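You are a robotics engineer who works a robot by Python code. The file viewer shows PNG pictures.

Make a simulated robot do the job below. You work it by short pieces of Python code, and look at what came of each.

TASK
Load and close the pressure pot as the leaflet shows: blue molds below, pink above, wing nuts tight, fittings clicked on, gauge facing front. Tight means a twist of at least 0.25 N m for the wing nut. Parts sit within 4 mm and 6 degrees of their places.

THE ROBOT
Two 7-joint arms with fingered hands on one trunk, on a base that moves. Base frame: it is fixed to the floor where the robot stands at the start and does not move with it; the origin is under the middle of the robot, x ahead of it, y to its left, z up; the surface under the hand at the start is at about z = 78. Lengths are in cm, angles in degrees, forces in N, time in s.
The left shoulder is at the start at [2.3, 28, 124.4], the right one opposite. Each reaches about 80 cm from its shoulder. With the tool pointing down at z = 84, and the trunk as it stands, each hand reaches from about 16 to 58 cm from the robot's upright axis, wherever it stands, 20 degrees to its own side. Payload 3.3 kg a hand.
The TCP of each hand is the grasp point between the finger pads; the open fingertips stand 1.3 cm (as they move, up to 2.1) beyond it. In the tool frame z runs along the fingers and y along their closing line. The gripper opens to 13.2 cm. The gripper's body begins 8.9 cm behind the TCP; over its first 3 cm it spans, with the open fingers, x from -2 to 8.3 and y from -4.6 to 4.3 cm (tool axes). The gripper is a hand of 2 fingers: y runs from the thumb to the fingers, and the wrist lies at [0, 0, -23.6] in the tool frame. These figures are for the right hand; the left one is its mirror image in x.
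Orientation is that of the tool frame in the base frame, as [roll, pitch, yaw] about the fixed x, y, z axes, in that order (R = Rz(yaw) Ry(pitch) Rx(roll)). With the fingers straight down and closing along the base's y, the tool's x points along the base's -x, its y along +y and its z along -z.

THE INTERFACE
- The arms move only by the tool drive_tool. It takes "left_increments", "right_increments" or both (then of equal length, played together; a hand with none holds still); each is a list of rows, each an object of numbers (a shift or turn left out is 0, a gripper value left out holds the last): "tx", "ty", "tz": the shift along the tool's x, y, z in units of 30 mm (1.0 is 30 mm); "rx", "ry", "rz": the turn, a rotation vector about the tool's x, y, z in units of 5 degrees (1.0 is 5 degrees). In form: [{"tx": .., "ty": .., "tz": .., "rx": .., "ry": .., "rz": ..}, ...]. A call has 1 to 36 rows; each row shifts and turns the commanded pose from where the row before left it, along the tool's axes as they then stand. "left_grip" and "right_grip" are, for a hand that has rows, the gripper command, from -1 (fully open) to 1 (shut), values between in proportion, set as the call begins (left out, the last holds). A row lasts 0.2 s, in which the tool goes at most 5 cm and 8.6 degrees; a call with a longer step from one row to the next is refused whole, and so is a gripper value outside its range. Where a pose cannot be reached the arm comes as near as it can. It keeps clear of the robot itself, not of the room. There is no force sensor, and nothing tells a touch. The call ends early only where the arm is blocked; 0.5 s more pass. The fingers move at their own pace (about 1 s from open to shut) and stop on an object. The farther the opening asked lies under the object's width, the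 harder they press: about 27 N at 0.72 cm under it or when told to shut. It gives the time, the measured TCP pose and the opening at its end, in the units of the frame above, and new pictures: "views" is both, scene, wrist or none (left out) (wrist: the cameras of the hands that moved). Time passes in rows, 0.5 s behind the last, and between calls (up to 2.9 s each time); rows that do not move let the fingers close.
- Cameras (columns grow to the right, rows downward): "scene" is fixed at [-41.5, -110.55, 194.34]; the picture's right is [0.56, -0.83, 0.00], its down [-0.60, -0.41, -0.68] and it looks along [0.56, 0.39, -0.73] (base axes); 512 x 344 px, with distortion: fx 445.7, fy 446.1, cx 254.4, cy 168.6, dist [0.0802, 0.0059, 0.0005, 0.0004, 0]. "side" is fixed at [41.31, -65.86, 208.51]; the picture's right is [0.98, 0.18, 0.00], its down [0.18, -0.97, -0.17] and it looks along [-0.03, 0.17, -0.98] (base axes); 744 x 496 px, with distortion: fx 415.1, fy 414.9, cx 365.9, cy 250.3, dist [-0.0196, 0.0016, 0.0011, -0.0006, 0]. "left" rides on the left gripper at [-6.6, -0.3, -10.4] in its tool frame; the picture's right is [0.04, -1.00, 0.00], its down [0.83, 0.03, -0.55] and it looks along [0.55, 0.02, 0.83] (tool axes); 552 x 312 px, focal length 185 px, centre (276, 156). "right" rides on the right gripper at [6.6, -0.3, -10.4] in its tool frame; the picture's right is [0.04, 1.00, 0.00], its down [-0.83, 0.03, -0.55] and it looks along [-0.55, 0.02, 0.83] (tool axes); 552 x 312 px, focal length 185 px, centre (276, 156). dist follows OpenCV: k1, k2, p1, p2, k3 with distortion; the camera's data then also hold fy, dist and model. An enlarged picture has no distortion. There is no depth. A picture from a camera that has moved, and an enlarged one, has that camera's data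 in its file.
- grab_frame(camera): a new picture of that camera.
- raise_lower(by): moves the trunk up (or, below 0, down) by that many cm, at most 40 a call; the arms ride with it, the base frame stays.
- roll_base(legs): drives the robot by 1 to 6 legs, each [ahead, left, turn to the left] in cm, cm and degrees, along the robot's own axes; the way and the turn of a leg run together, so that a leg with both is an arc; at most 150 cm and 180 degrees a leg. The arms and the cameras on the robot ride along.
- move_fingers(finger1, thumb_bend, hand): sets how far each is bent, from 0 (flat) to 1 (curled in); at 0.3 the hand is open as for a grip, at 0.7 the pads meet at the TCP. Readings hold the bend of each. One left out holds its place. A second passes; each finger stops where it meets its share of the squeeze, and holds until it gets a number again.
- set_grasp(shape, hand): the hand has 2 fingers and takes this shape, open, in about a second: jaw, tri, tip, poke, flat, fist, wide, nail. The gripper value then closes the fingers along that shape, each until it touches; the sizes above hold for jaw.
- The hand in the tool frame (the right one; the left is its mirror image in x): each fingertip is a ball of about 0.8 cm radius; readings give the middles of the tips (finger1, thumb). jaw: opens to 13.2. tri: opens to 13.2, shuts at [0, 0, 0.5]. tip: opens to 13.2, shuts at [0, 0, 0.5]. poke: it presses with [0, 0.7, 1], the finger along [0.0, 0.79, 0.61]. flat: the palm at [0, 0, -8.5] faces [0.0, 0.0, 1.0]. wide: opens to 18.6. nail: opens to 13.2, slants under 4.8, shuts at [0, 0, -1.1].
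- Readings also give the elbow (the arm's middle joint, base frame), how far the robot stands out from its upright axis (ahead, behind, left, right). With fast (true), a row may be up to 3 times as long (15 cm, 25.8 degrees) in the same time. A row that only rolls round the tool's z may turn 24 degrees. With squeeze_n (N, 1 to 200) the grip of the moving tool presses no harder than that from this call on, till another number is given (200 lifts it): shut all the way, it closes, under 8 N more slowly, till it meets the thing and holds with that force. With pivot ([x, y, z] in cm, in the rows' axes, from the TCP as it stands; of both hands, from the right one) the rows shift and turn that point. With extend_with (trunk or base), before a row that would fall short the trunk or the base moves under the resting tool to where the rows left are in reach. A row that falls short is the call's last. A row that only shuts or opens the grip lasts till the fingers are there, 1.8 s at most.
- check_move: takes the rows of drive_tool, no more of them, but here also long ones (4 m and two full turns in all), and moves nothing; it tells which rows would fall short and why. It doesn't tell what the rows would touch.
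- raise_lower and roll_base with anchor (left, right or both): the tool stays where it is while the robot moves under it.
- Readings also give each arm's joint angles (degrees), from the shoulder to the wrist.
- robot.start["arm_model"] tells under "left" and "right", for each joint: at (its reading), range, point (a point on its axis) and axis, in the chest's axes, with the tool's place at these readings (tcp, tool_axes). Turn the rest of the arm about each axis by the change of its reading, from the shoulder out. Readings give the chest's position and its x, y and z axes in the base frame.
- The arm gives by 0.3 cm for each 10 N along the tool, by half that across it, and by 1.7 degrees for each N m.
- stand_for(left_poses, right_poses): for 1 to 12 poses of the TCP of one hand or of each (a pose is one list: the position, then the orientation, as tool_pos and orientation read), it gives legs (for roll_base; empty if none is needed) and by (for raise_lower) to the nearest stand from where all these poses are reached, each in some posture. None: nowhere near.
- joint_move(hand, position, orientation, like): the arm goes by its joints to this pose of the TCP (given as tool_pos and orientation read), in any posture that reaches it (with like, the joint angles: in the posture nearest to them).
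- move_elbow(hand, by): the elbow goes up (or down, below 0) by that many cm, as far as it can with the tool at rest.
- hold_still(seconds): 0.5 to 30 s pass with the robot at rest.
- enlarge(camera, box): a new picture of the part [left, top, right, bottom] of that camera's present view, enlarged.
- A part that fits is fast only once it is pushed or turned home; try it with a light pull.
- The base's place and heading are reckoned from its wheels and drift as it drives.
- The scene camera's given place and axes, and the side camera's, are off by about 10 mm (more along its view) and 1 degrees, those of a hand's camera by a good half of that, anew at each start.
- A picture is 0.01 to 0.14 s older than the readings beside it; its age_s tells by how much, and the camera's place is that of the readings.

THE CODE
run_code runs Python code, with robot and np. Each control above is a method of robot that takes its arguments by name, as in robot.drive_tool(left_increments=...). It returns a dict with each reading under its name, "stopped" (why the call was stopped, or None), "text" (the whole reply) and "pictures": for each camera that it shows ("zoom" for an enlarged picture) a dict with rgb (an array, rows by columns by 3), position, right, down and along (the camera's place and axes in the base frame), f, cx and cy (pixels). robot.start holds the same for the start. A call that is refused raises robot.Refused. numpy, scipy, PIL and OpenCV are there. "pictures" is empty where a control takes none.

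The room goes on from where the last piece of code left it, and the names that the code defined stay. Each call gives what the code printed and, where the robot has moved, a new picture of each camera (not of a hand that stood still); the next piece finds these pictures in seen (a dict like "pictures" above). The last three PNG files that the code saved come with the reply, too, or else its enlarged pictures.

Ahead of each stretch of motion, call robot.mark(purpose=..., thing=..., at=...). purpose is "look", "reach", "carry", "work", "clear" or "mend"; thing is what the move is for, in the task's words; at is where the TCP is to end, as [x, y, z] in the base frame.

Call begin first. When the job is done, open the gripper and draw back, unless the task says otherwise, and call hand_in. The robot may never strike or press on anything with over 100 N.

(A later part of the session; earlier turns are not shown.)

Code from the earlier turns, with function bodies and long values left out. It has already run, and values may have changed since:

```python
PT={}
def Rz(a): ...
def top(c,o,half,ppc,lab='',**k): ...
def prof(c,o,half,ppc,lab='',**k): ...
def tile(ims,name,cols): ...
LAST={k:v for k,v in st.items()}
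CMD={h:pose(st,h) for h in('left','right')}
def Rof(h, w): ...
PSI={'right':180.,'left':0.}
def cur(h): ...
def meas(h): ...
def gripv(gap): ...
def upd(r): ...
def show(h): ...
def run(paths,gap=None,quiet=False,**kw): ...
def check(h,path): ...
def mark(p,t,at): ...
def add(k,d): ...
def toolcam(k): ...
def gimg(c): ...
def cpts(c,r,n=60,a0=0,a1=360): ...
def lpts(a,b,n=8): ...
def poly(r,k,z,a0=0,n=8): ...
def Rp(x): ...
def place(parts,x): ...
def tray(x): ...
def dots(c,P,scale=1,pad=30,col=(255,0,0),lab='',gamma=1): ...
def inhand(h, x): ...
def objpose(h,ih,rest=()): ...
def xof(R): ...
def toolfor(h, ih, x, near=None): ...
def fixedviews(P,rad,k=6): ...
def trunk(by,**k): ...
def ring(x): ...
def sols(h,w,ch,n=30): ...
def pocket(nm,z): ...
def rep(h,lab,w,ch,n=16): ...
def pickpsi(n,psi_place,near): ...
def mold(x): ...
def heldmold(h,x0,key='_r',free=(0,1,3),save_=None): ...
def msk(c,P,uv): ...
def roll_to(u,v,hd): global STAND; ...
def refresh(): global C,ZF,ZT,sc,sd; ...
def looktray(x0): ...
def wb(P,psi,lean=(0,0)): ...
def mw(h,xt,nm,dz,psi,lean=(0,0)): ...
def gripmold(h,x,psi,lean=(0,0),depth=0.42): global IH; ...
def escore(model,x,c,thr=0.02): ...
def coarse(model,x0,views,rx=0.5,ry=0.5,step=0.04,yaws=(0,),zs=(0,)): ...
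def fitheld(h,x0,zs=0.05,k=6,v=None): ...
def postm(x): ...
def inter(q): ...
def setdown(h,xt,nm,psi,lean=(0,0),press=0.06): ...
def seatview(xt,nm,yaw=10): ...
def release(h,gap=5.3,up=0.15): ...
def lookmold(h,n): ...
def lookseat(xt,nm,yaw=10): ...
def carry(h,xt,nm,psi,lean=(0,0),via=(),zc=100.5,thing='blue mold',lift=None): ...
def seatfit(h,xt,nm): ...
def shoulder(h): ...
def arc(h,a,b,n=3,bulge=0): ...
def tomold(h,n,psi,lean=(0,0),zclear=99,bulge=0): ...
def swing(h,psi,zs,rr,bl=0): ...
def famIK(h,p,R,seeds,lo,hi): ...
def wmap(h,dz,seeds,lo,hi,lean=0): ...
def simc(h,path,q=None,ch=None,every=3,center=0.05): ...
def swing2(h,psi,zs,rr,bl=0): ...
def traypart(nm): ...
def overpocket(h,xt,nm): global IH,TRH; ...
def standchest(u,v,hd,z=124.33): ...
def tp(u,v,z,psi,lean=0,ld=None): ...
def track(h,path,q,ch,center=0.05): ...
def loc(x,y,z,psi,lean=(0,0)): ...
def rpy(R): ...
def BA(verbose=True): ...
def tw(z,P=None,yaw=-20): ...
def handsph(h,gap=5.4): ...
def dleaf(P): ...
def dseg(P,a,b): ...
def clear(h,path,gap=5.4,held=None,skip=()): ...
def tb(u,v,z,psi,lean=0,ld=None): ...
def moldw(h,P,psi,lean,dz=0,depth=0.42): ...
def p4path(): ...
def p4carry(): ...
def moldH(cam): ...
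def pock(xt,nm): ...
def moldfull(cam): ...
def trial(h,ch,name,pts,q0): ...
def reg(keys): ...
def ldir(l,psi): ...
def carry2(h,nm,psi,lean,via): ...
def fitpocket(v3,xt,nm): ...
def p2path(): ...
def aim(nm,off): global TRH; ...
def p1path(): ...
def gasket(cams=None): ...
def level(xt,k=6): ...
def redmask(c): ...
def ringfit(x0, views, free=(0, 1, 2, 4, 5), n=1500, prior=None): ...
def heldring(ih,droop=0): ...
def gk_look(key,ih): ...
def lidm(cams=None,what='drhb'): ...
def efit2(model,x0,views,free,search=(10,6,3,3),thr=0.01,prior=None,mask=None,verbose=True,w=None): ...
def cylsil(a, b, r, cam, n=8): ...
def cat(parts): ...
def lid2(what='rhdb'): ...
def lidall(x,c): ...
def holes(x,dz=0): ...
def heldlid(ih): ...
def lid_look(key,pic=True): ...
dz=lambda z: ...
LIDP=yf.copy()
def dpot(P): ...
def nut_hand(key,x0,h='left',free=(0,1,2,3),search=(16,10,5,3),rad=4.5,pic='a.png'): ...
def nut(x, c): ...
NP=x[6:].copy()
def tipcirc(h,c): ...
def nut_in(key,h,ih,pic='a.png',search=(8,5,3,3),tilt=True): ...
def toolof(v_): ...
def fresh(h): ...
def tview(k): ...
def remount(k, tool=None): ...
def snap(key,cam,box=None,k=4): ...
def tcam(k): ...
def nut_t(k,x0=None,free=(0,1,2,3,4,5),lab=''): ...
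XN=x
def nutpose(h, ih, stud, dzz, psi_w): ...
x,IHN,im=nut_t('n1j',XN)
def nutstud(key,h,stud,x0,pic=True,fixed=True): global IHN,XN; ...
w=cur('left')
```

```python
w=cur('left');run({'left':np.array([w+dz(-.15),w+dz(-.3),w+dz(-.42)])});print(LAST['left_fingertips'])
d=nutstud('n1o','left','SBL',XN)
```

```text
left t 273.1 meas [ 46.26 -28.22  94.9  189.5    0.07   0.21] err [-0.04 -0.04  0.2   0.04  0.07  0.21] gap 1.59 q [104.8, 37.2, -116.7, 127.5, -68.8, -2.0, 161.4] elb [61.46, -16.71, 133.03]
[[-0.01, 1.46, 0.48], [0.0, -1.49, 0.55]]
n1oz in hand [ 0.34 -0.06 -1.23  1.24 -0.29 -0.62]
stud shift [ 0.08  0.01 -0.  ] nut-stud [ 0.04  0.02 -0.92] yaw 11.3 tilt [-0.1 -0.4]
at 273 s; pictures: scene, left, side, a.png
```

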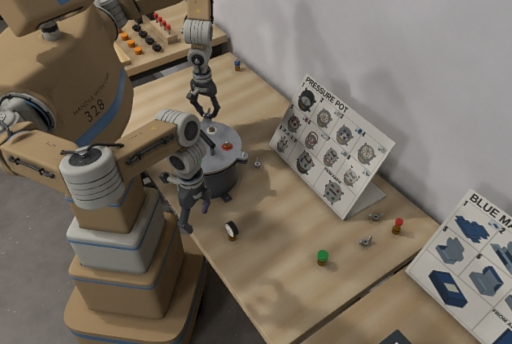

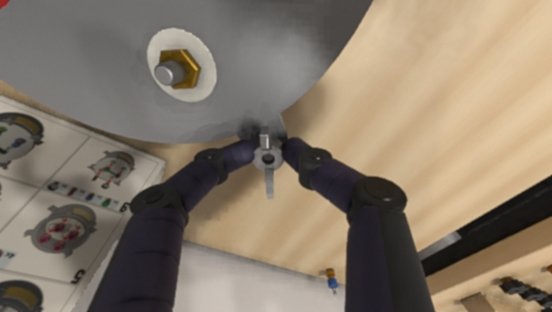

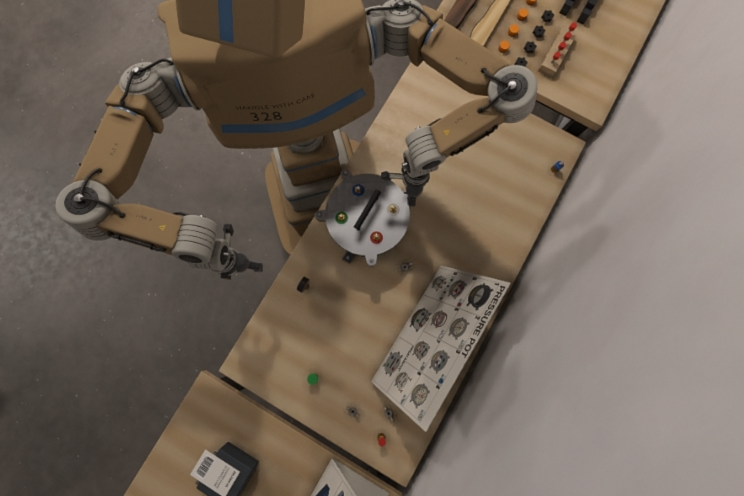

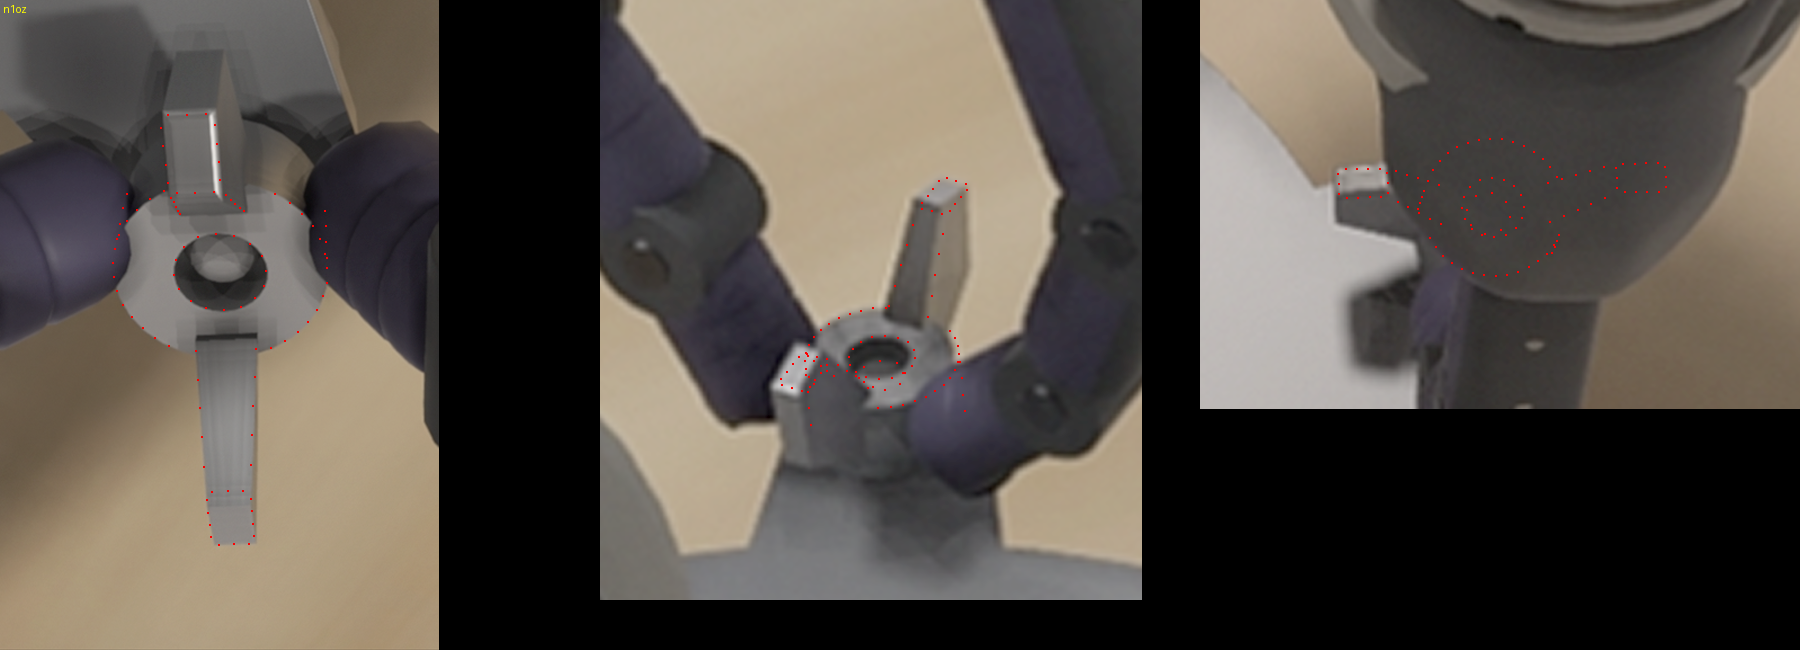

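```python
def roll(h,deg,gap=None,step=23.5,quiet=False,**kw):   # pure roll about the tool's z; deg>0 is clockwise seen from above
    n=int(np.ceil(abs(deg)/step))+1;wts=np.ones(n);wts[0]=wts[-1]=.5;a=wts/wts.sum()*deg
    args={h+'_increments':[{'rz':round(float(x)/5,5)} for x in a]}
    if gap is not None: args[h+'_grip']=gripv(gap)
    r=robot.drive_tool(**args,**kw);upd(r);p,R=CMD[h];CMD[h]=(p,R@Rz(deg));PSI[h]-=deg
    if r['stopped']: print('STOPPED',r['stopped'],r['text'])
    if not quiet: show(h)
    return r
w=cur('left');R=Rof('left',w[3:]);ax=w[:3]+R@np.r_[IHN[0][:2],0];off=np.r_[IHN[0][:2],0];pa=[]
for i,(a,k) in enumerate(zip((3,10,18,26,34),(.85,.6,.35,.1,0))):
    ww=w.copy();ww[3]-=a;ww[:3]=ax-Rof('left',ww[3:])@off*k;pa.append(ww)
run({'left':np.array(pa)});print(LAST["left joints allow a turn about the tool's z of"])
d=nutstud('n1p','left','SBL',XN)
```

```text
left t 274.5 meas [ 46.46 -28.11  94.89 155.8    0.21   0.23] err [-0.18  0.07  0.19  0.34  0.21  0.23] gap 1.51 q [105.8, 37.6, -118.6, 127.5, -67.2, -2.0, 126.9] elb [61.51, -16.5, 133.3]
[300.0, -40.0]
n1pz in hand [ 0.06 -0.07 -1.14  1.01 -0.14 -1.41]
stud shift [ 0.04  0.02 -0.05] nut-stud [-0.04  0.04 -0.8 ] yaw -22.6 tilt [-0.5 -1. ]
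at 275 s; pictures: scene, left, side, a.png
```

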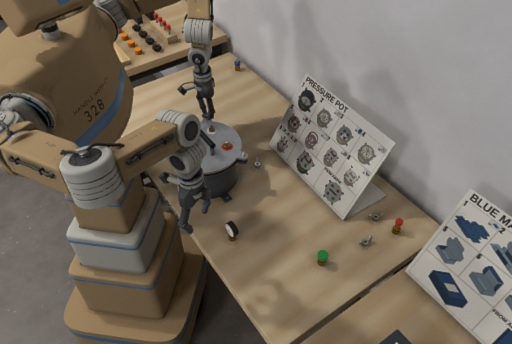

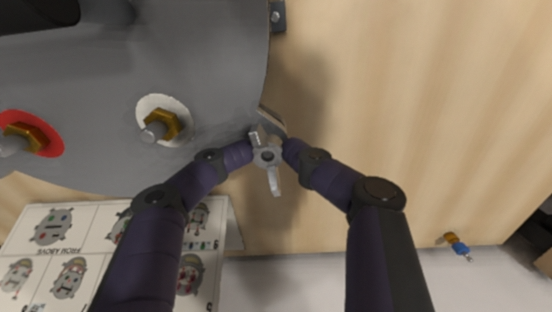

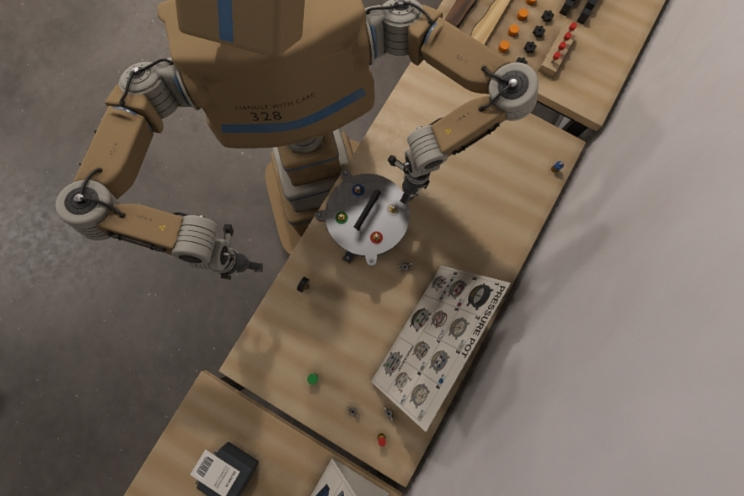

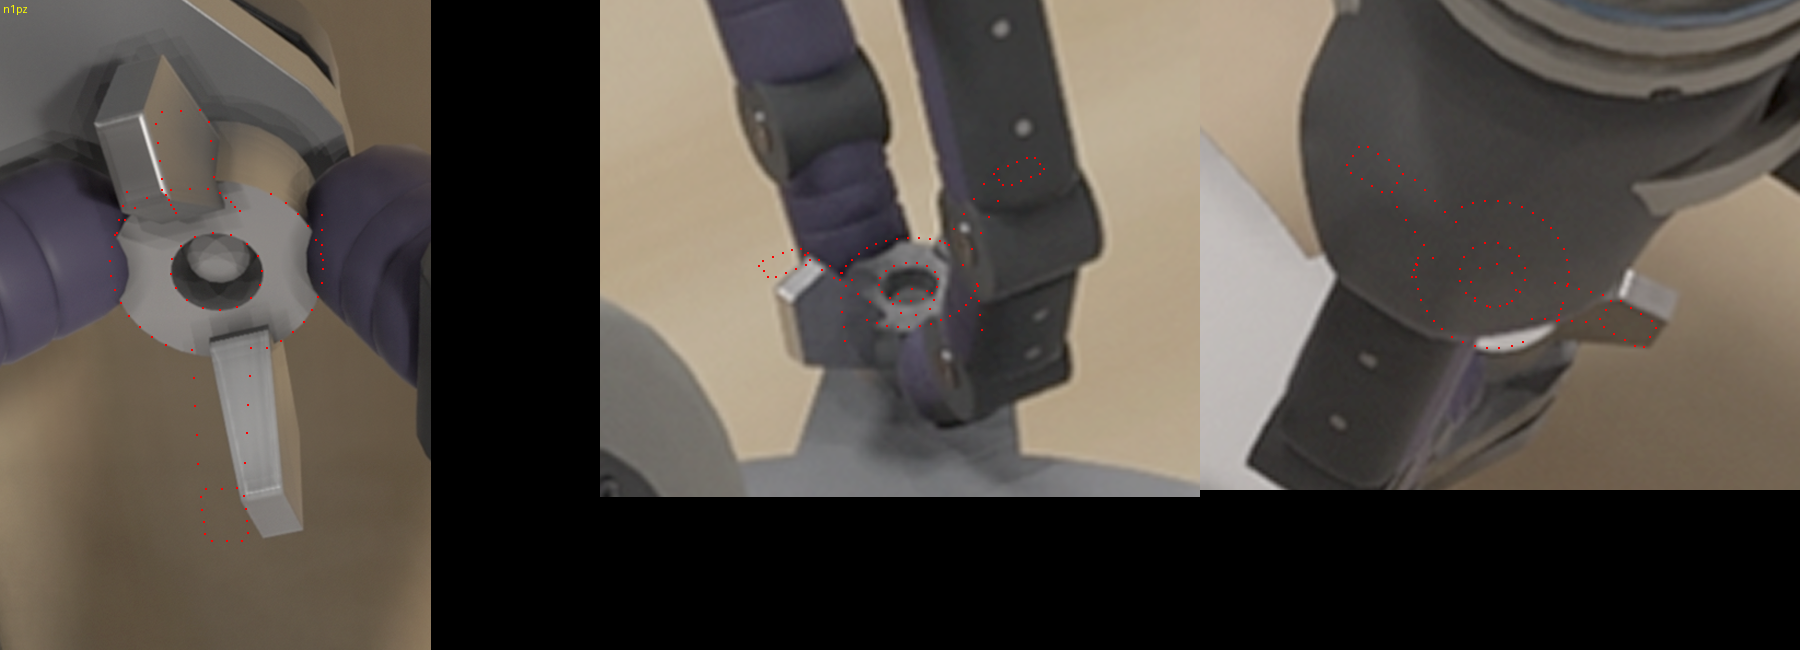

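```python
def nut_t(k,x0=None,free=(0,1,2,3,4,5),yaws=range(-20,64,3),pz=.15):
    c,F=tcam(k);x=np.r_[0,0,-1.4,0,0,0,NP] if x0 is None else x0.copy();x[4:6]=0
    hub=lambda q:place([cpts([0,0,1.2],1,14,25,155),cpts([0,0,1.2],1,14,205,335),cpts([0,0,1.2],.43,32)],q)
    x=coarse(hub,x,[c],rx=.48,ry=.28,step=.04);x[3]=0
    x=coarse(lambda q:nut(q,c),x,[c],rx=.04,ry=.04,step=.04,yaws=yaws)
    x=efit2(nut,x,[c],list(free),search=(8,5,3,3),prior={2:pz,4:2,5:2},thr=.006,verbose=False,mask=lambda c,P,uv:(abs(P[:,1]-x[1])<0.8)|(P[:,2]>x[2]+1.5))
    print(k,'in hand',x[:6].round(2));return x,(F.T@x[:3],F.T@Rp(x)),dots(c,nut(x,c)[0],650,pad=100,gamma=.8,lab=k)
XN,IHN,im=nut_t('n1pz',XN)
roll('left',290);print(LAST['left_fingertips'],LAST["left joints allow a turn about the tool's z of"])
d=nutstud('n1q','left','SBL',XN)
```

```text
n1pz in hand [ 0.06 -0.07 -1.16 14.17  0.34 -1.65]
left t 277.7 meas [  46.48  -28.22   94.81 -134.5     0.14    0.28] err [-0.16 -0.04  0.11  0.04  0.14  0.28] gap 1.44 q [111.3, 34.4, -127.2, 127.5, -59.7, -1.1, -162.7] elb [60.44, -17.42, 135.69]
[[-0.02, 1.68, 0.48], [0.0, -1.49, 0.55]] [10.0, -330.0]
n1qz in hand [-0.09 -0.05 -1.12 26.94  2.18 -0.21]
stud shift [ 0.05 -0.01 -0.02] nut-stud [-0.09 -0.06 -0.88] yaw 73.0 tilt [1.8 1.7]
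at 278 s; pictures: scene, left, side, a.png
```

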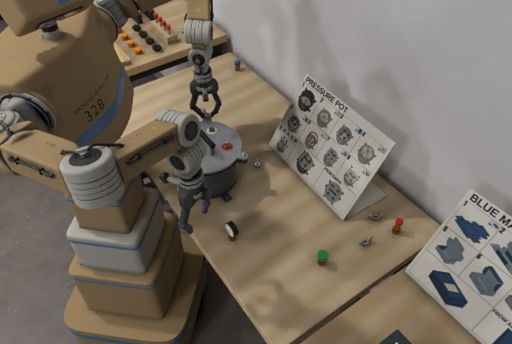

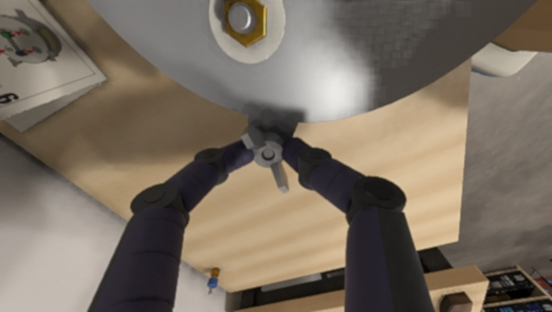

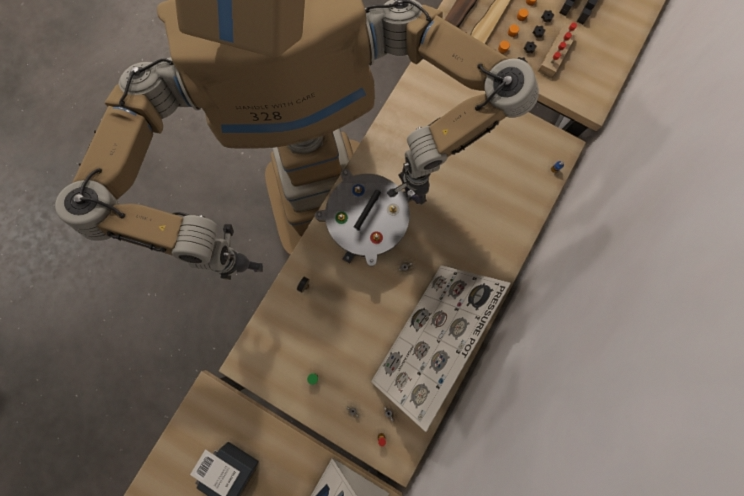

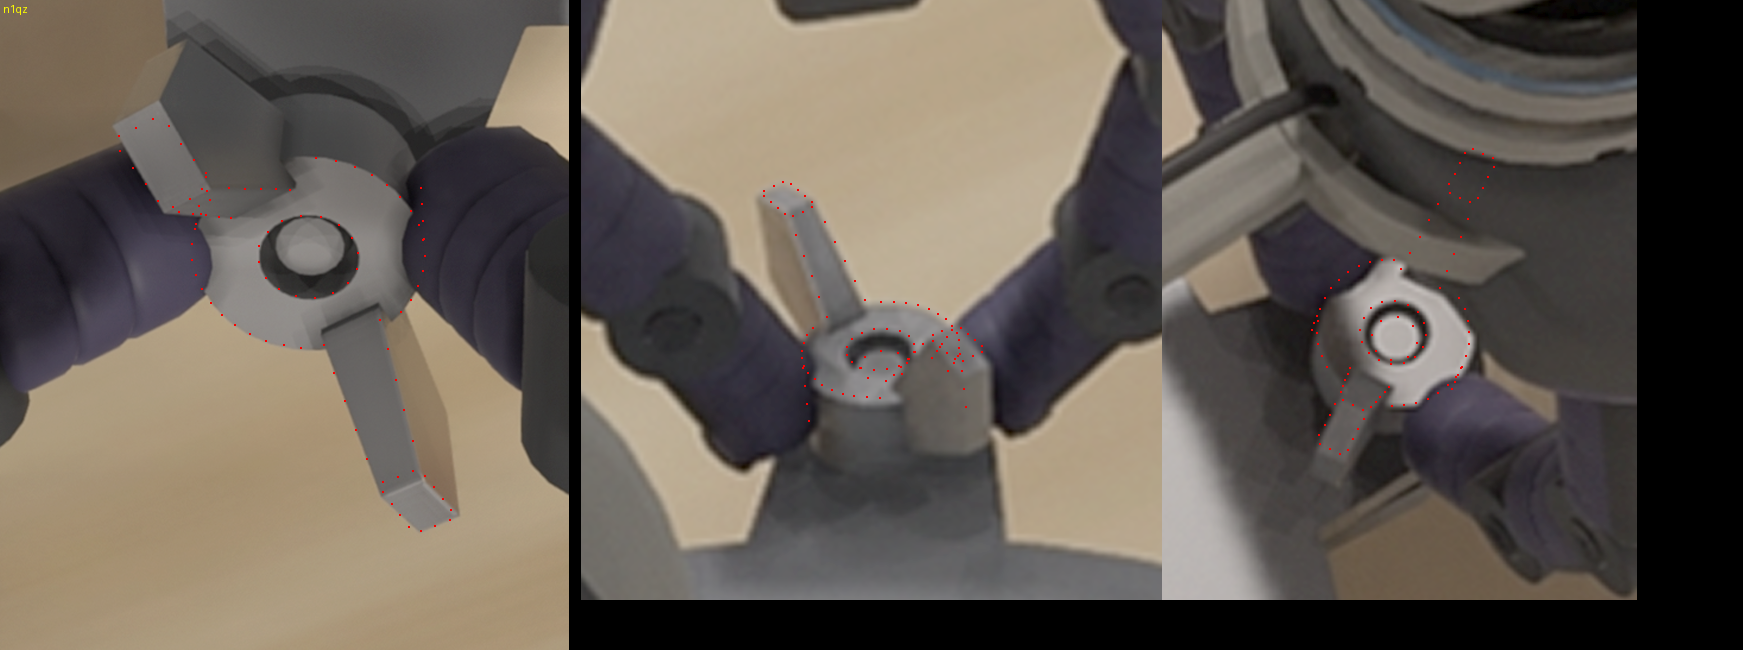

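```python
def depth(k,x,d0=None,pic=False):
    c,F=tcam(k)
    m1=lambda q,c:place([cpts([0,0,1.2],q[8],40)],q)
    x=x.copy();x[4:6]=0;x=efit2(m1,x,[c],[0,1,8],search=(4,3),verbose=False)
    def m2(q,c): return place([cpts([0,q[16],q[14]],q[15],40)],q)
    best=None
    for dd in (np.arange(0.7,1.55,.02) if d0 is None else np.arange(d0-.15,d0+.15,.02)):
        q=np.r_[x,dd,.29,0];s=escore(lambda q:m2(q,c),q,c)
        if best is None or s>best[0]: best=(s,q)
    q=efit2(m2,best[1],[c],[14,15,16],search=(3,2),verbose=False,prior={15:.02})
    print(k,'stud tip above nut bottom',q[14].round(3),'r',q[15].round(2),'side',q[16].round(2),'hole',q[8].round(2))
    return q[14],dots(c,np.vstack([m1(q,c)[0],m2(q,c)[0]])[::2],400,pad=20,gamma=.8,lab=k)
ims=[]
for k in('n1oz','n1pz','n1qz'):
    x,_,_=nut_t(k,XN);dd,im=depth(k,x);ims.append(im)
tile(ims,'a.png',3)
```

```text
n1oz in hand [ 0.33 -0.06 -1.22  1.25 -0.23 -0.66]
n1oz stud tip above nut bottom 0.932 r 0.29 side 0.0 hole 0.43
n1pz in hand [ 0.06 -0.07 -1.16 14.18  0.33 -1.64]
n1pz stud tip above nut bottom 0.929 r 0.29 side 0.0 hole 0.43
n1qz in hand [-0.09 -0.05 -1.12 26.93  2.18 -0.15]
n1qz stud tip above nut bottom 1.022 r 0.3 side 0.0 hole 0.43
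at 278 s; pictures: a.png
```

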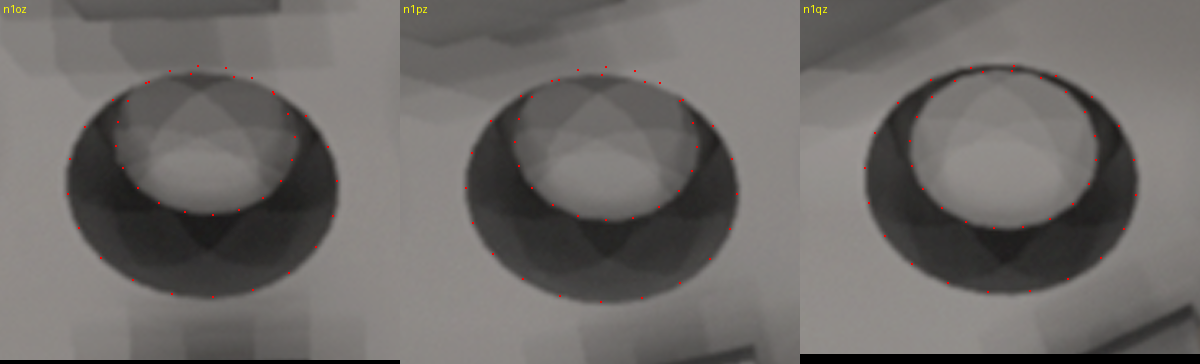

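```python
def rollrows(deg,step=23.5):
    n=max(2,int(np.ceil(abs(deg)/step))+1);w=np.ones(n);w[0]=w[-1]=.5
    return [{'rz':round(float(x)/5,5)} for x in w/w.sum()*deg]
def roll(h,deg,gap=None,step=23.5,quiet=False,**kw):   # deg>0 is clockwise seen from above; a new grip is reached first
    args={h+'_increments':([{}] if gap is not None else [])+rollrows(deg,step)}
    if gap is not None: args[h+'_grip']=gripv(gap)
    r=robot.drive_tool(**args,**kw);upd(r);p,R=CMD[h];CMD[h]=(p,R@Rz(deg));PSI[h]-=deg
    if r['stopped']: print('STOPPED',r['stopped'],r['text']);raise RuntimeError
    if not quiet: show(h)
    return r
def nutlook(key,h,d0=None,yaws=range(-66,67,3)):
    global XN,IHN
    snap(key,h,[225,105,315,215] if h=='left' else [237,105,327,215],6);XN,IHN,im=nut_t(key,XN,yaws=yaws);dd,im2=depth(key,XN,d0);tile([im,im2],'a.png',2);return dd
roll('left',-328,gap=4.9);print(LAST['left_fingertips'])
dd=nutlook('n1r','left',1.02)
sc,sd=fixedviews(PT['SBL']+[0,0,1],8,6);tile([prof(sc,PT['SBL']+[0,0,1],8,50,gamma=.8),top(sd,PT['SBL'],8,50,gamma=.8)],'b.png',2)
```

```text
left t 282.2 meas [ 46.59 -28.27  94.82 193.9   -0.19  -0.05] err [-0.05 -0.09  0.12  0.44 -0.19 -0.05] gap 5.03 q [102.8, 38.2, -114.5, 127.1, -70.8, -2.5, 164.9] elb [61.9, -16.38, 132.44]
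[[0.0, 3.4, 0.54], [-0.02, -3.23, 0.42]]
n1r in hand [-0.11 -0.04 -1.17 58.6   1.01 -0.14]
n1r stud tip above nut bottom 1.017 r 0.3 side -0.0 hole 0.43
at 282 s; pictures: scene, left, side, a.png, b.png
```

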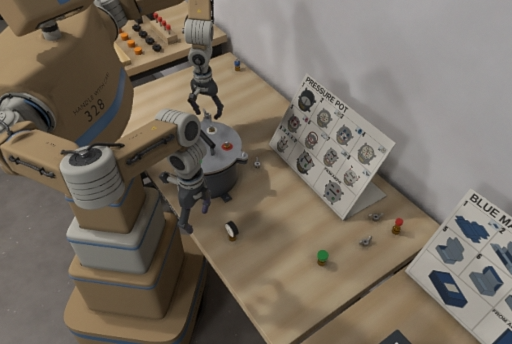

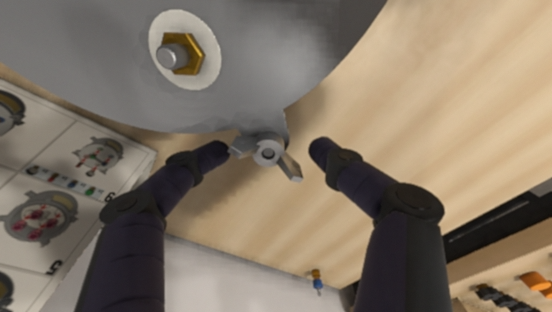

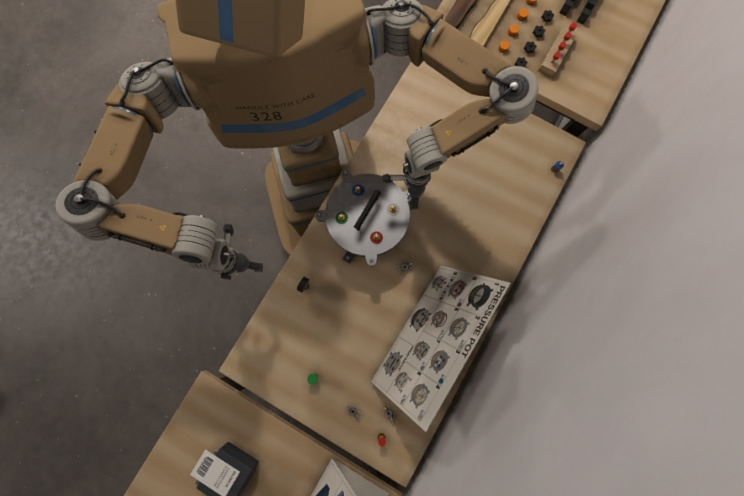

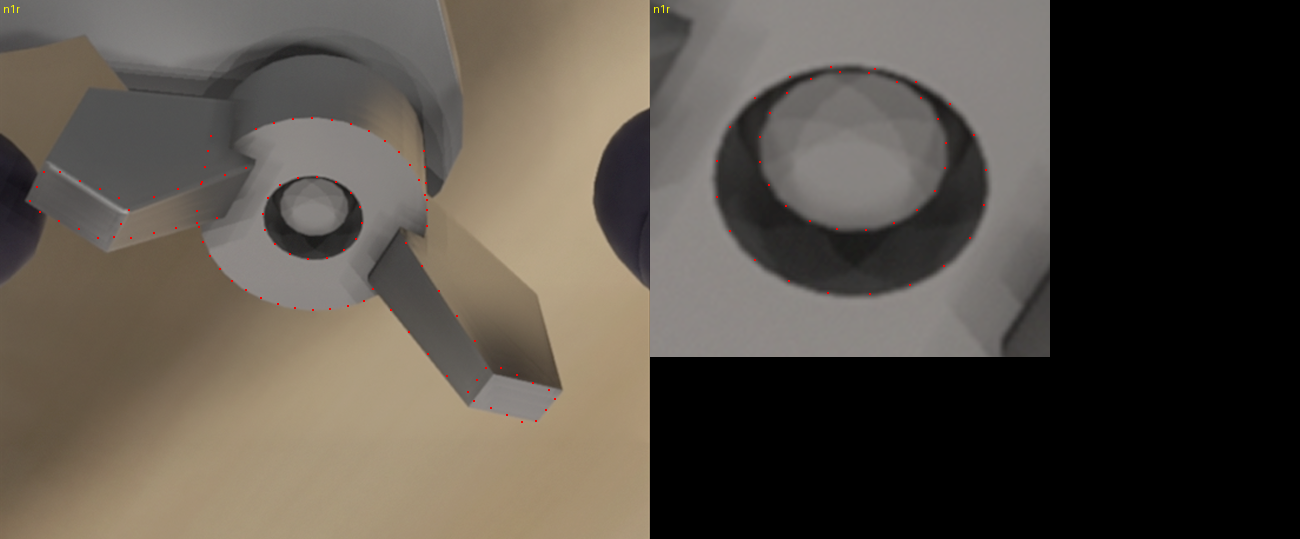

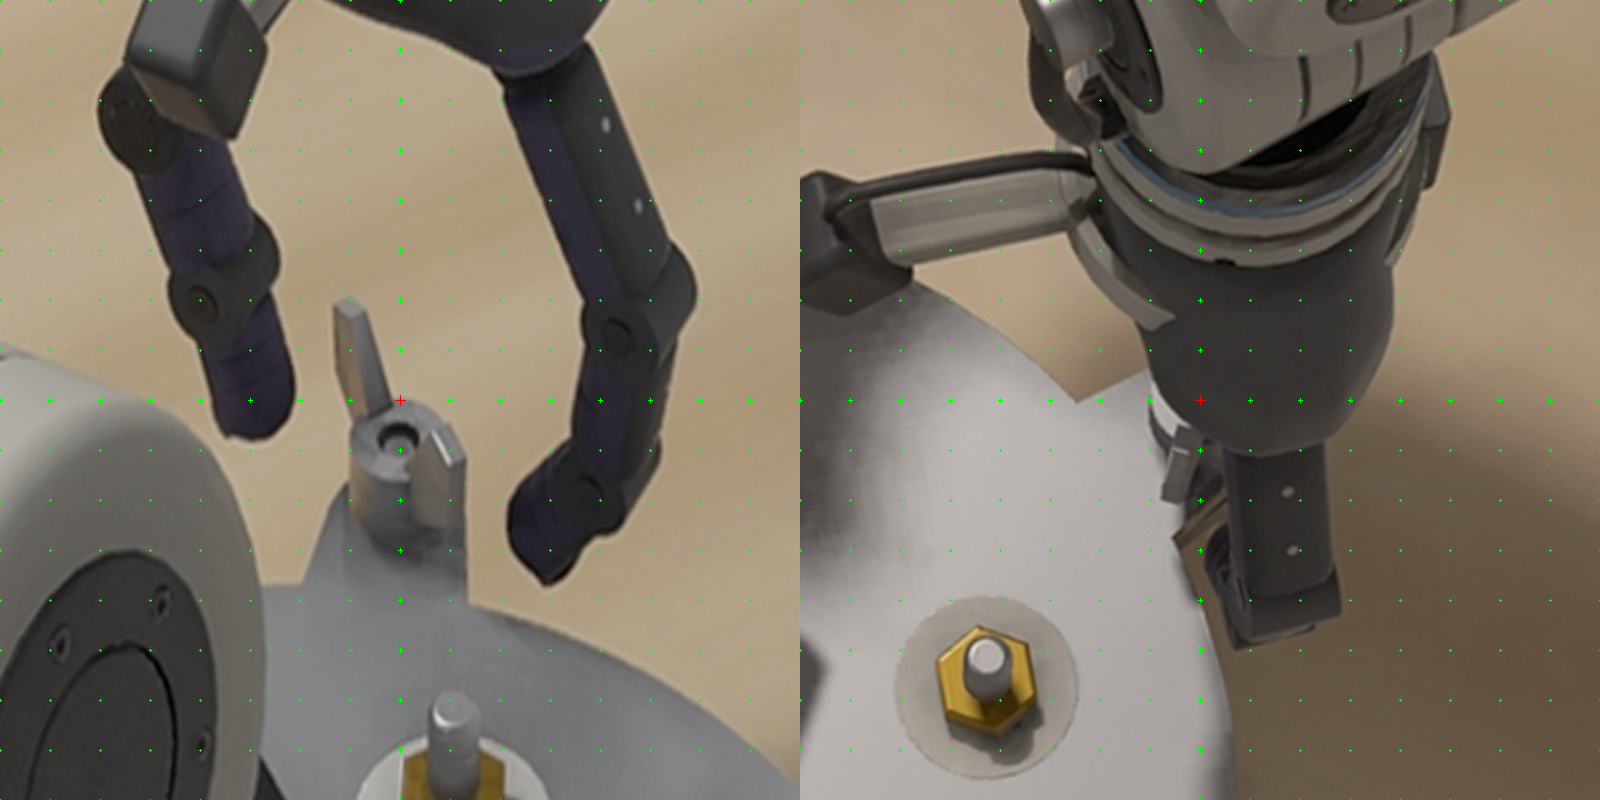

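```python
roll('left',330,gap=0,squeeze_n=9);print(LAST['left_fingertips'])
dd=nutlook('n1s','left',1.13)
```

```text
left t 287.1 meas [  46.62  -28.25   94.74 -136.6     0.07    0.07] err [-0.02 -0.07  0.04 -0.06  0.07  0.07] gap 1.46 q [112.0, 34.0, -127.8, 127.6, -59.2, -0.7, -164.6] elb [60.46, -17.54, 135.8]
[[-0.01, 1.48, 0.46], [0.03, -1.48, 0.57]]
n1s in hand [-0.27  0.01 -0.96 53.66  3.29 -0.4 ]
n1s stud tip above nut bottom 1.127 r 0.3 side 0.0 hole 0.41
at 287 s; pictures: scene, left, side, a.png
```

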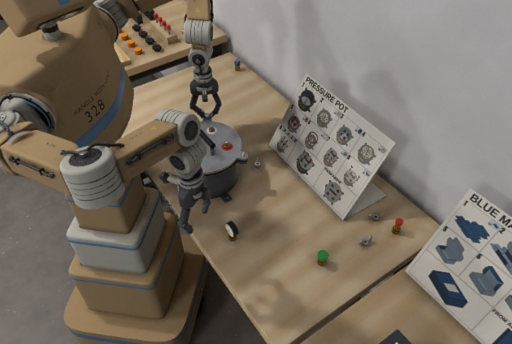

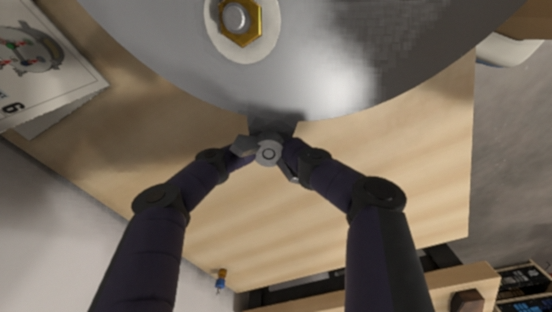

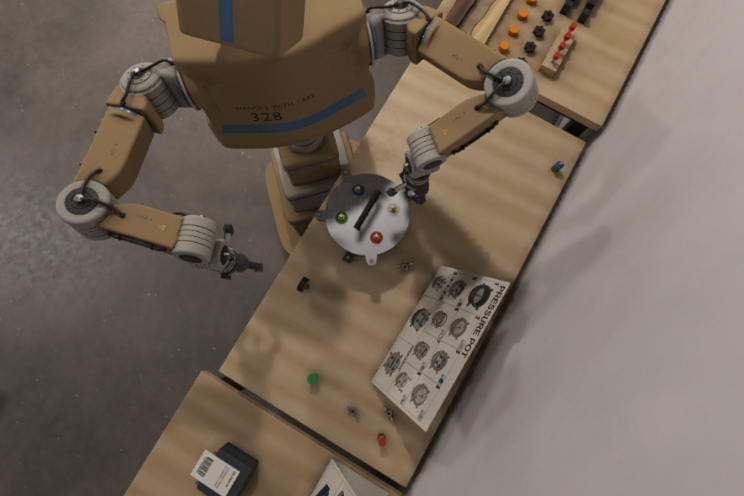

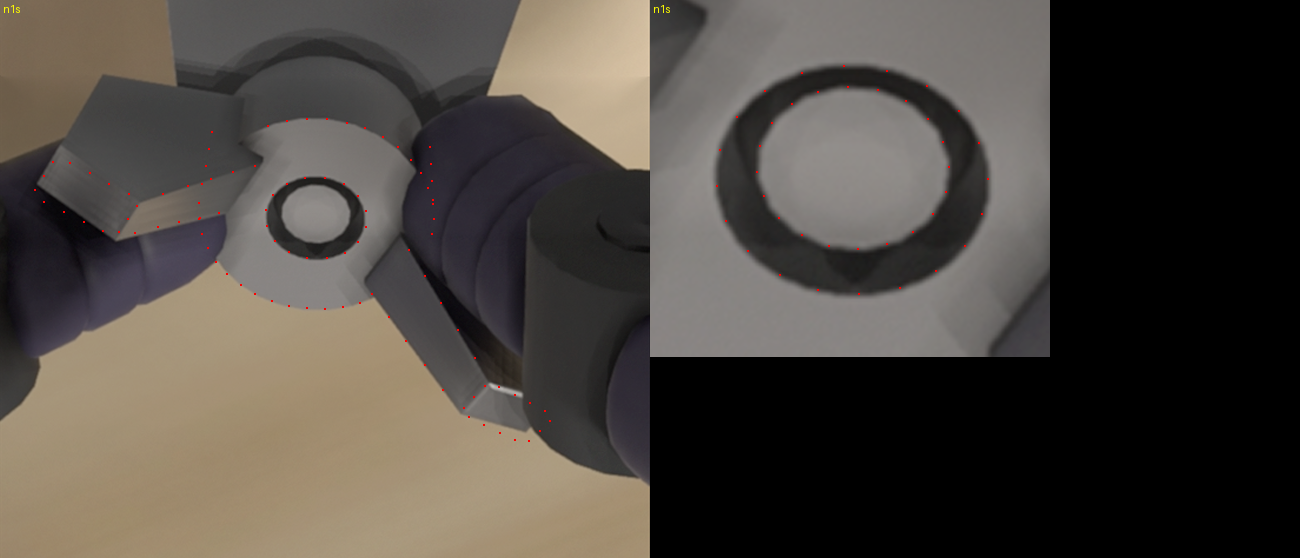

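```python
def nut_t(k,x0=None,free=(0,1,2,3,4,5),yaws=range(-20,64,3),pz=.15,z=None):
    c,F=tcam(k);x=np.r_[0,0,-1.4,0,0,0,NP] if x0 is None else x0.copy();x[4:6]=0
    if z is not None: x[2]=z;x[:2]=0;free=(0,1,3)
    hub=lambda q:place([cpts([0,0,1.2],1,14,25,155),cpts([0,0,1.2],1,14,205,335),cpts([0,0,1.2],.43,32)],q)
    x=coarse(hub,x,[c],rx=.48,ry=.28,step=.04);x[3]=0
    x=coarse(lambda q:nut(q,c),x,[c],rx=.04,ry=.04,step=.04,yaws=yaws)
    x=efit2(nut,x,[c],list(free),search=(8,5,3,3),prior={2:pz,4:2,5:2},thr=.006,verbose=False,mask=lambda c,P,uv:(abs(P[:,1]-x[1])<0.8)|(P[:,2]>x[2]+1.5))
    print(k,'in hand',x[:6].round(2));return x,(F.T@x[:3],F.T@Rp(x)),dots(c,nut(x,c)[0],650,pad=100,gamma=.8,lab=k)
def nutlook(key,h,d0,yaws=range(-66,67,3),pic=True):
    global XN,IHN
    snap(key,h,[225,105,315,215] if h=='left' else [237,105,327,215],6);z=94.59-d0-LAST[h+'_tool_pos'][2]
    XN,IHN,im=nut_t(key,XN,yaws=yaws,z=z);dd,im2=depth(key,XN,d0)
    if pic: tile([im,im2],'a.png',2)
    print('nut yaw (base)',round((meas(h)[3]+XN[3]),1));return dd
roll('left',-282,gap=4.9)
roll('left',284,gap=0,squeeze_n=9);print(LAST['left_fingertips'])
dd=nutlook('n1t','left',1.22)
```

```text
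left t 291.2 meas [ 46.67 -28.2   94.78 145.8   -0.03   0.14] err [ 0.03 -0.02  0.08  0.34 -0.03  0.14] gap 4.81 q [103.8, 37.9, -115.8, 127.2, -69.8, -2.4, 116.9] elb [61.72, -16.72, 132.42]
left t 295.8 meas [  46.6   -28.21   94.73 -138.5     0.16    0.27] err [-0.04 -0.03  0.03  0.04  0.16  0.27] gap 1.43 q [110.9, 34.7, -127.0, 127.6, -59.8, -1.5, -166.9] elb [60.49, -17.35, 135.54]
[[-0.02, 1.46, 0.5], [-0.02, -1.55, 0.55]]
n1t in hand [ -0.02  -0.07  -1.36 -25.93   0.     0.  ]
n1t stud tip above nut bottom 1.214 r 0.31 side 0.0 hole 0.43
nut yaw (base) -164.4
at 296 s; pictures: scene, side, a.png
```

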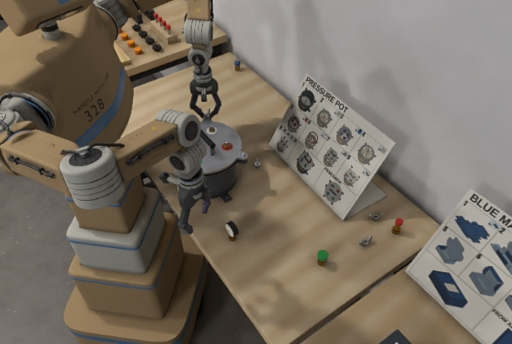

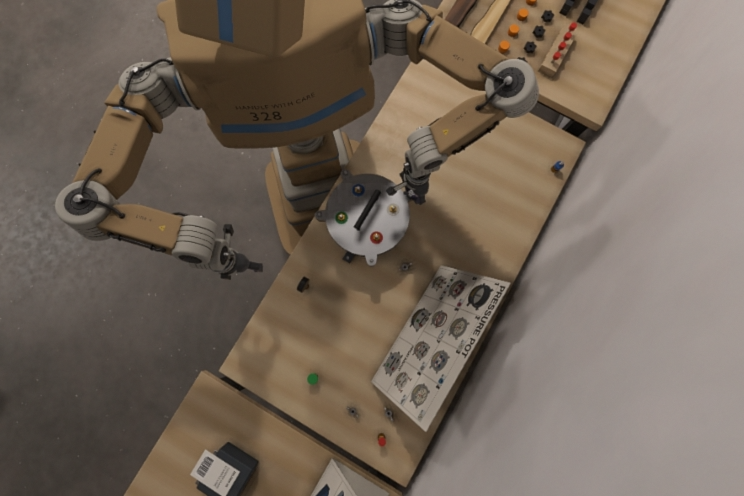

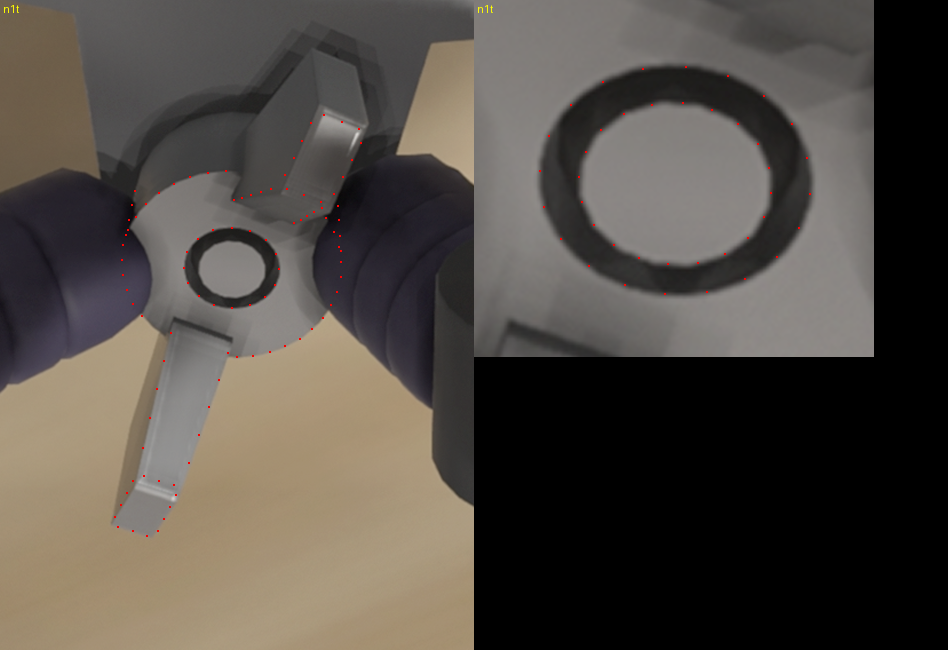

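```python
roll('left',-332,gap=4.9)
roll('left',330,gap=0,squeeze_n=9);print(LAST['left_fingertips'])
dd=nutlook('n1u','left',1.32)
c=snap('n1uf','left',None,4);yl=efit2(lid2('rd'),LIDP,[c],[0,1,2,3],search=(20,10,5,3),prior={3:.3});print((yl-LIDP)[:4].round(2))
```

```text
left t 300.5 meas [ 46.63 -28.21  94.79 193.7    0.07   0.12] err [-0.01 -0.03  0.09  0.24  0.07  0.12] gap 4.91 q [102.5, 38.6, -113.3, 127.3, -71.8, -2.2, 164.7] elb [61.57, -16.67, 131.82]
left t 305.8 meas [  46.61  -28.24   94.69 -136.5    -0.07    0.21] err [-0.03 -0.06 -0.01  0.04 -0.07  0.21] gap 1.55 q [111.6, 34.0, -127.5, 127.6, -59.6, -1.2, -164.4] elb [60.44, -17.37, 135.84]
[[-0.03, 1.43, 0.56], [0.04, -1.47, 0.47]]
n1u in hand [-0.02 -0.04 -1.42 18.61  0.    0.  ]
n1u stud tip above nut bottom 1.326 r 0.3 side -0.0 hole 0.43
nut yaw (base) -117.9
efit n [48] med 0.3 inl 0.86
[ 0.15 -0.06 -0.03  0.08]
at 306 s; pictures: scene, side, a.png
```

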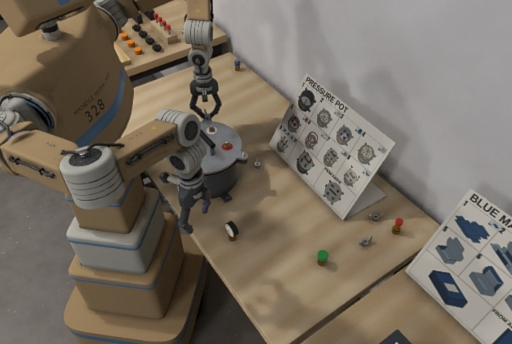

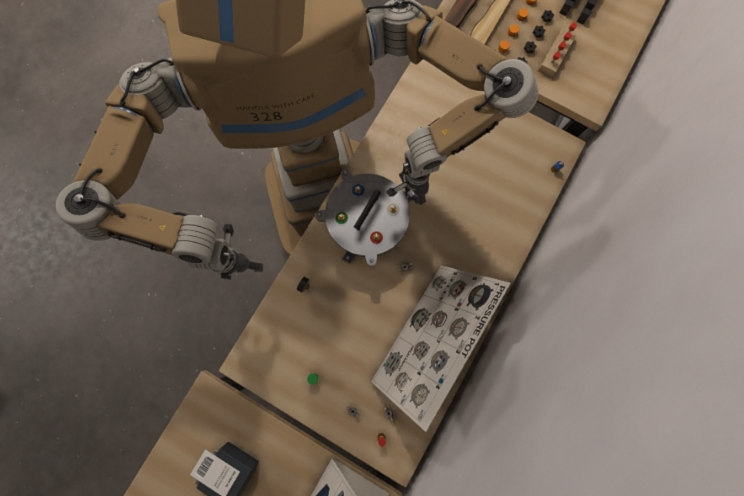

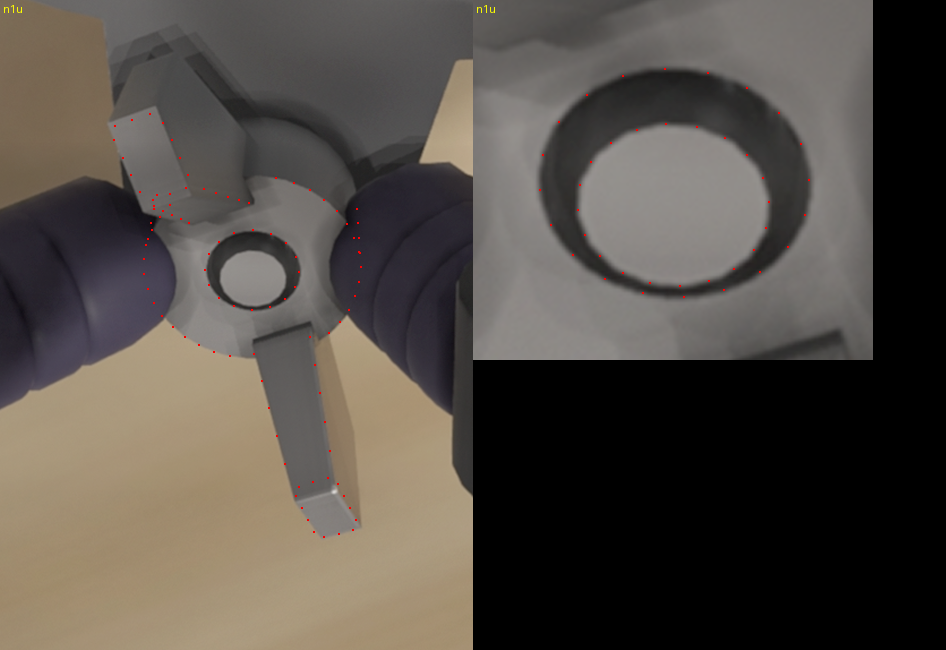

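```python
import io,contextlib
def quiet(f,*a,**k):
    with contextlib.redirect_stdout(io.StringIO()): return f(*a,**k)
def state(h,key,d0,y0,pic=False):
    dd=quiet(nutlook,key,h,d0,yaws=np.arange(y0-9,y0+22,2),pic=pic);m=meas(h);e=m[3]-cur(h)[3]
    print('%s hand %.1f give %.2f lag %.1f nut %.1f depth %.3f xy'%(key,m[3],e,XN[3],m[3]+XN[3],dd),XN[:2].round(2),'gap',LAST[h+'_finger_gap'],'z',round(m[2],2));return dd,XN[3],e
roll('left',-330,gap=4.9)
roll('left',160,gap=0,squeeze_n=16)
dd,lag,e=state('left','n1v',1.38,50,True)
```

```text
left t 310.5 meas [ 46.67 -28.09  94.84 193.8   -0.1   -0.02] err [ 0.03  0.09  0.14  0.34 -0.1  -0.02] gap 4.96 q [102.8, 38.3, -114.0, 127.1, -71.3, -2.2, 164.8] elb [61.59, -16.88, 132.22]
left t 314.4 meas [ 46.68 -28.37  94.72  33.3   -0.03   0.22] err [ 0.04 -0.19  0.02 -0.16 -0.03  0.22] gap 1.83 q [106.0, 36.9, -119.2, 127.1, -66.8, -2.0, 4.6] elb [61.24, -17.06, 133.61]
n1v hand 33.3 give -0.16 lag 58.1 nut 91.4 depth 1.379 xy [-0.07 -0.12] gap 1.83 z 94.72
at 314 s; pictures: scene, left, side, a.png
```

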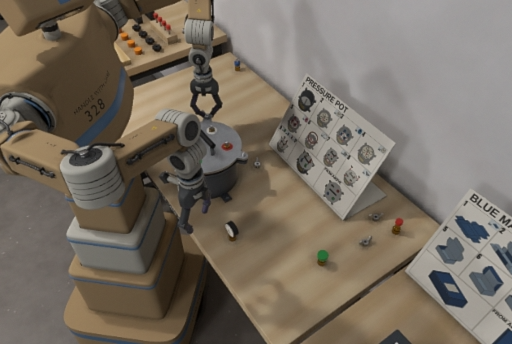

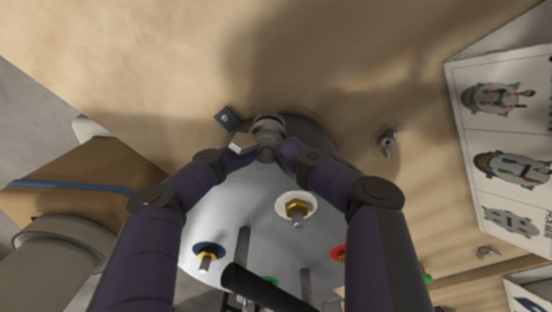

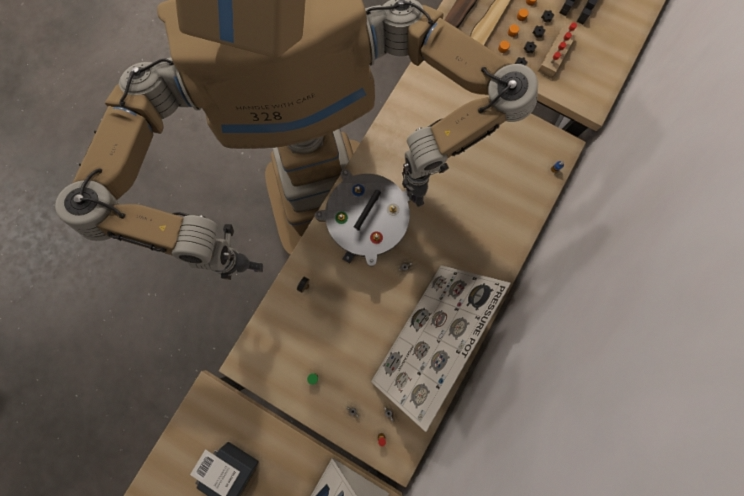

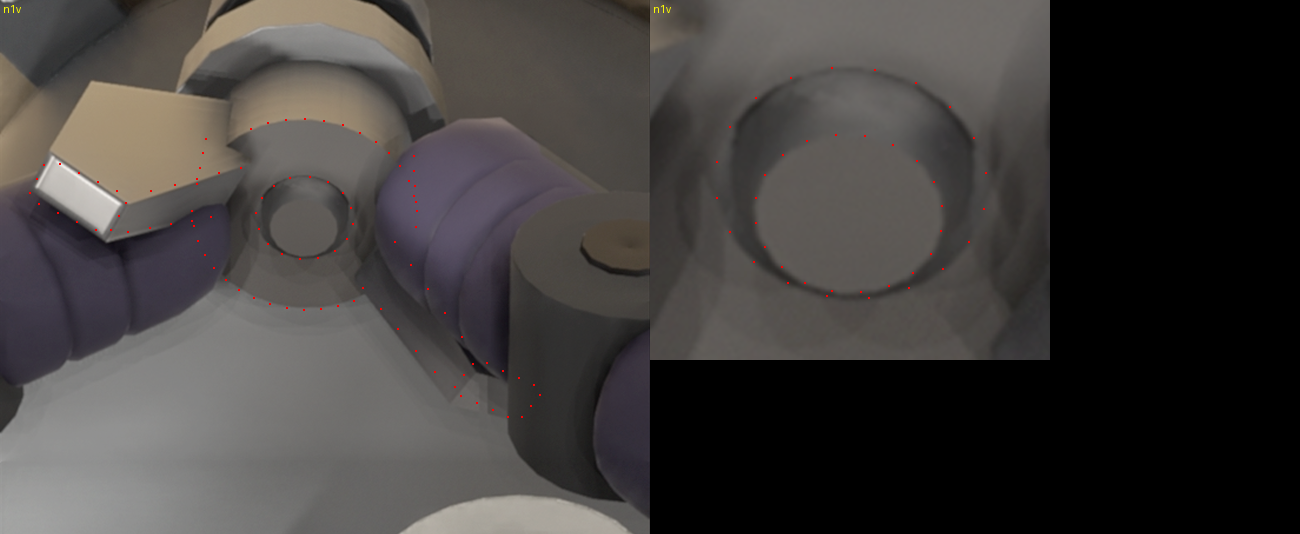

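```python
lag0=lag
for i in range(6):
    roll('left',20,quiet=True)
    dd,lag,e=state('left','n1w%d'%i,1.39,lag,True)
    if lag>lag0+2.5 or e>0.55: break
```

```text
n1w0 hand 13.3 give -0.16 lag 57.4 nut 70.7 depth 1.365 xy [-0.07 -0.12] gap 1.82 z 94.71
n1w1 hand -6.9 give -0.36 lag 63.9 nut 57.0 depth 1.394 xy [ 0.01 -0.12] gap 1.78 z 94.9
at 316 s; pictures: scene, left, side, a.png
```

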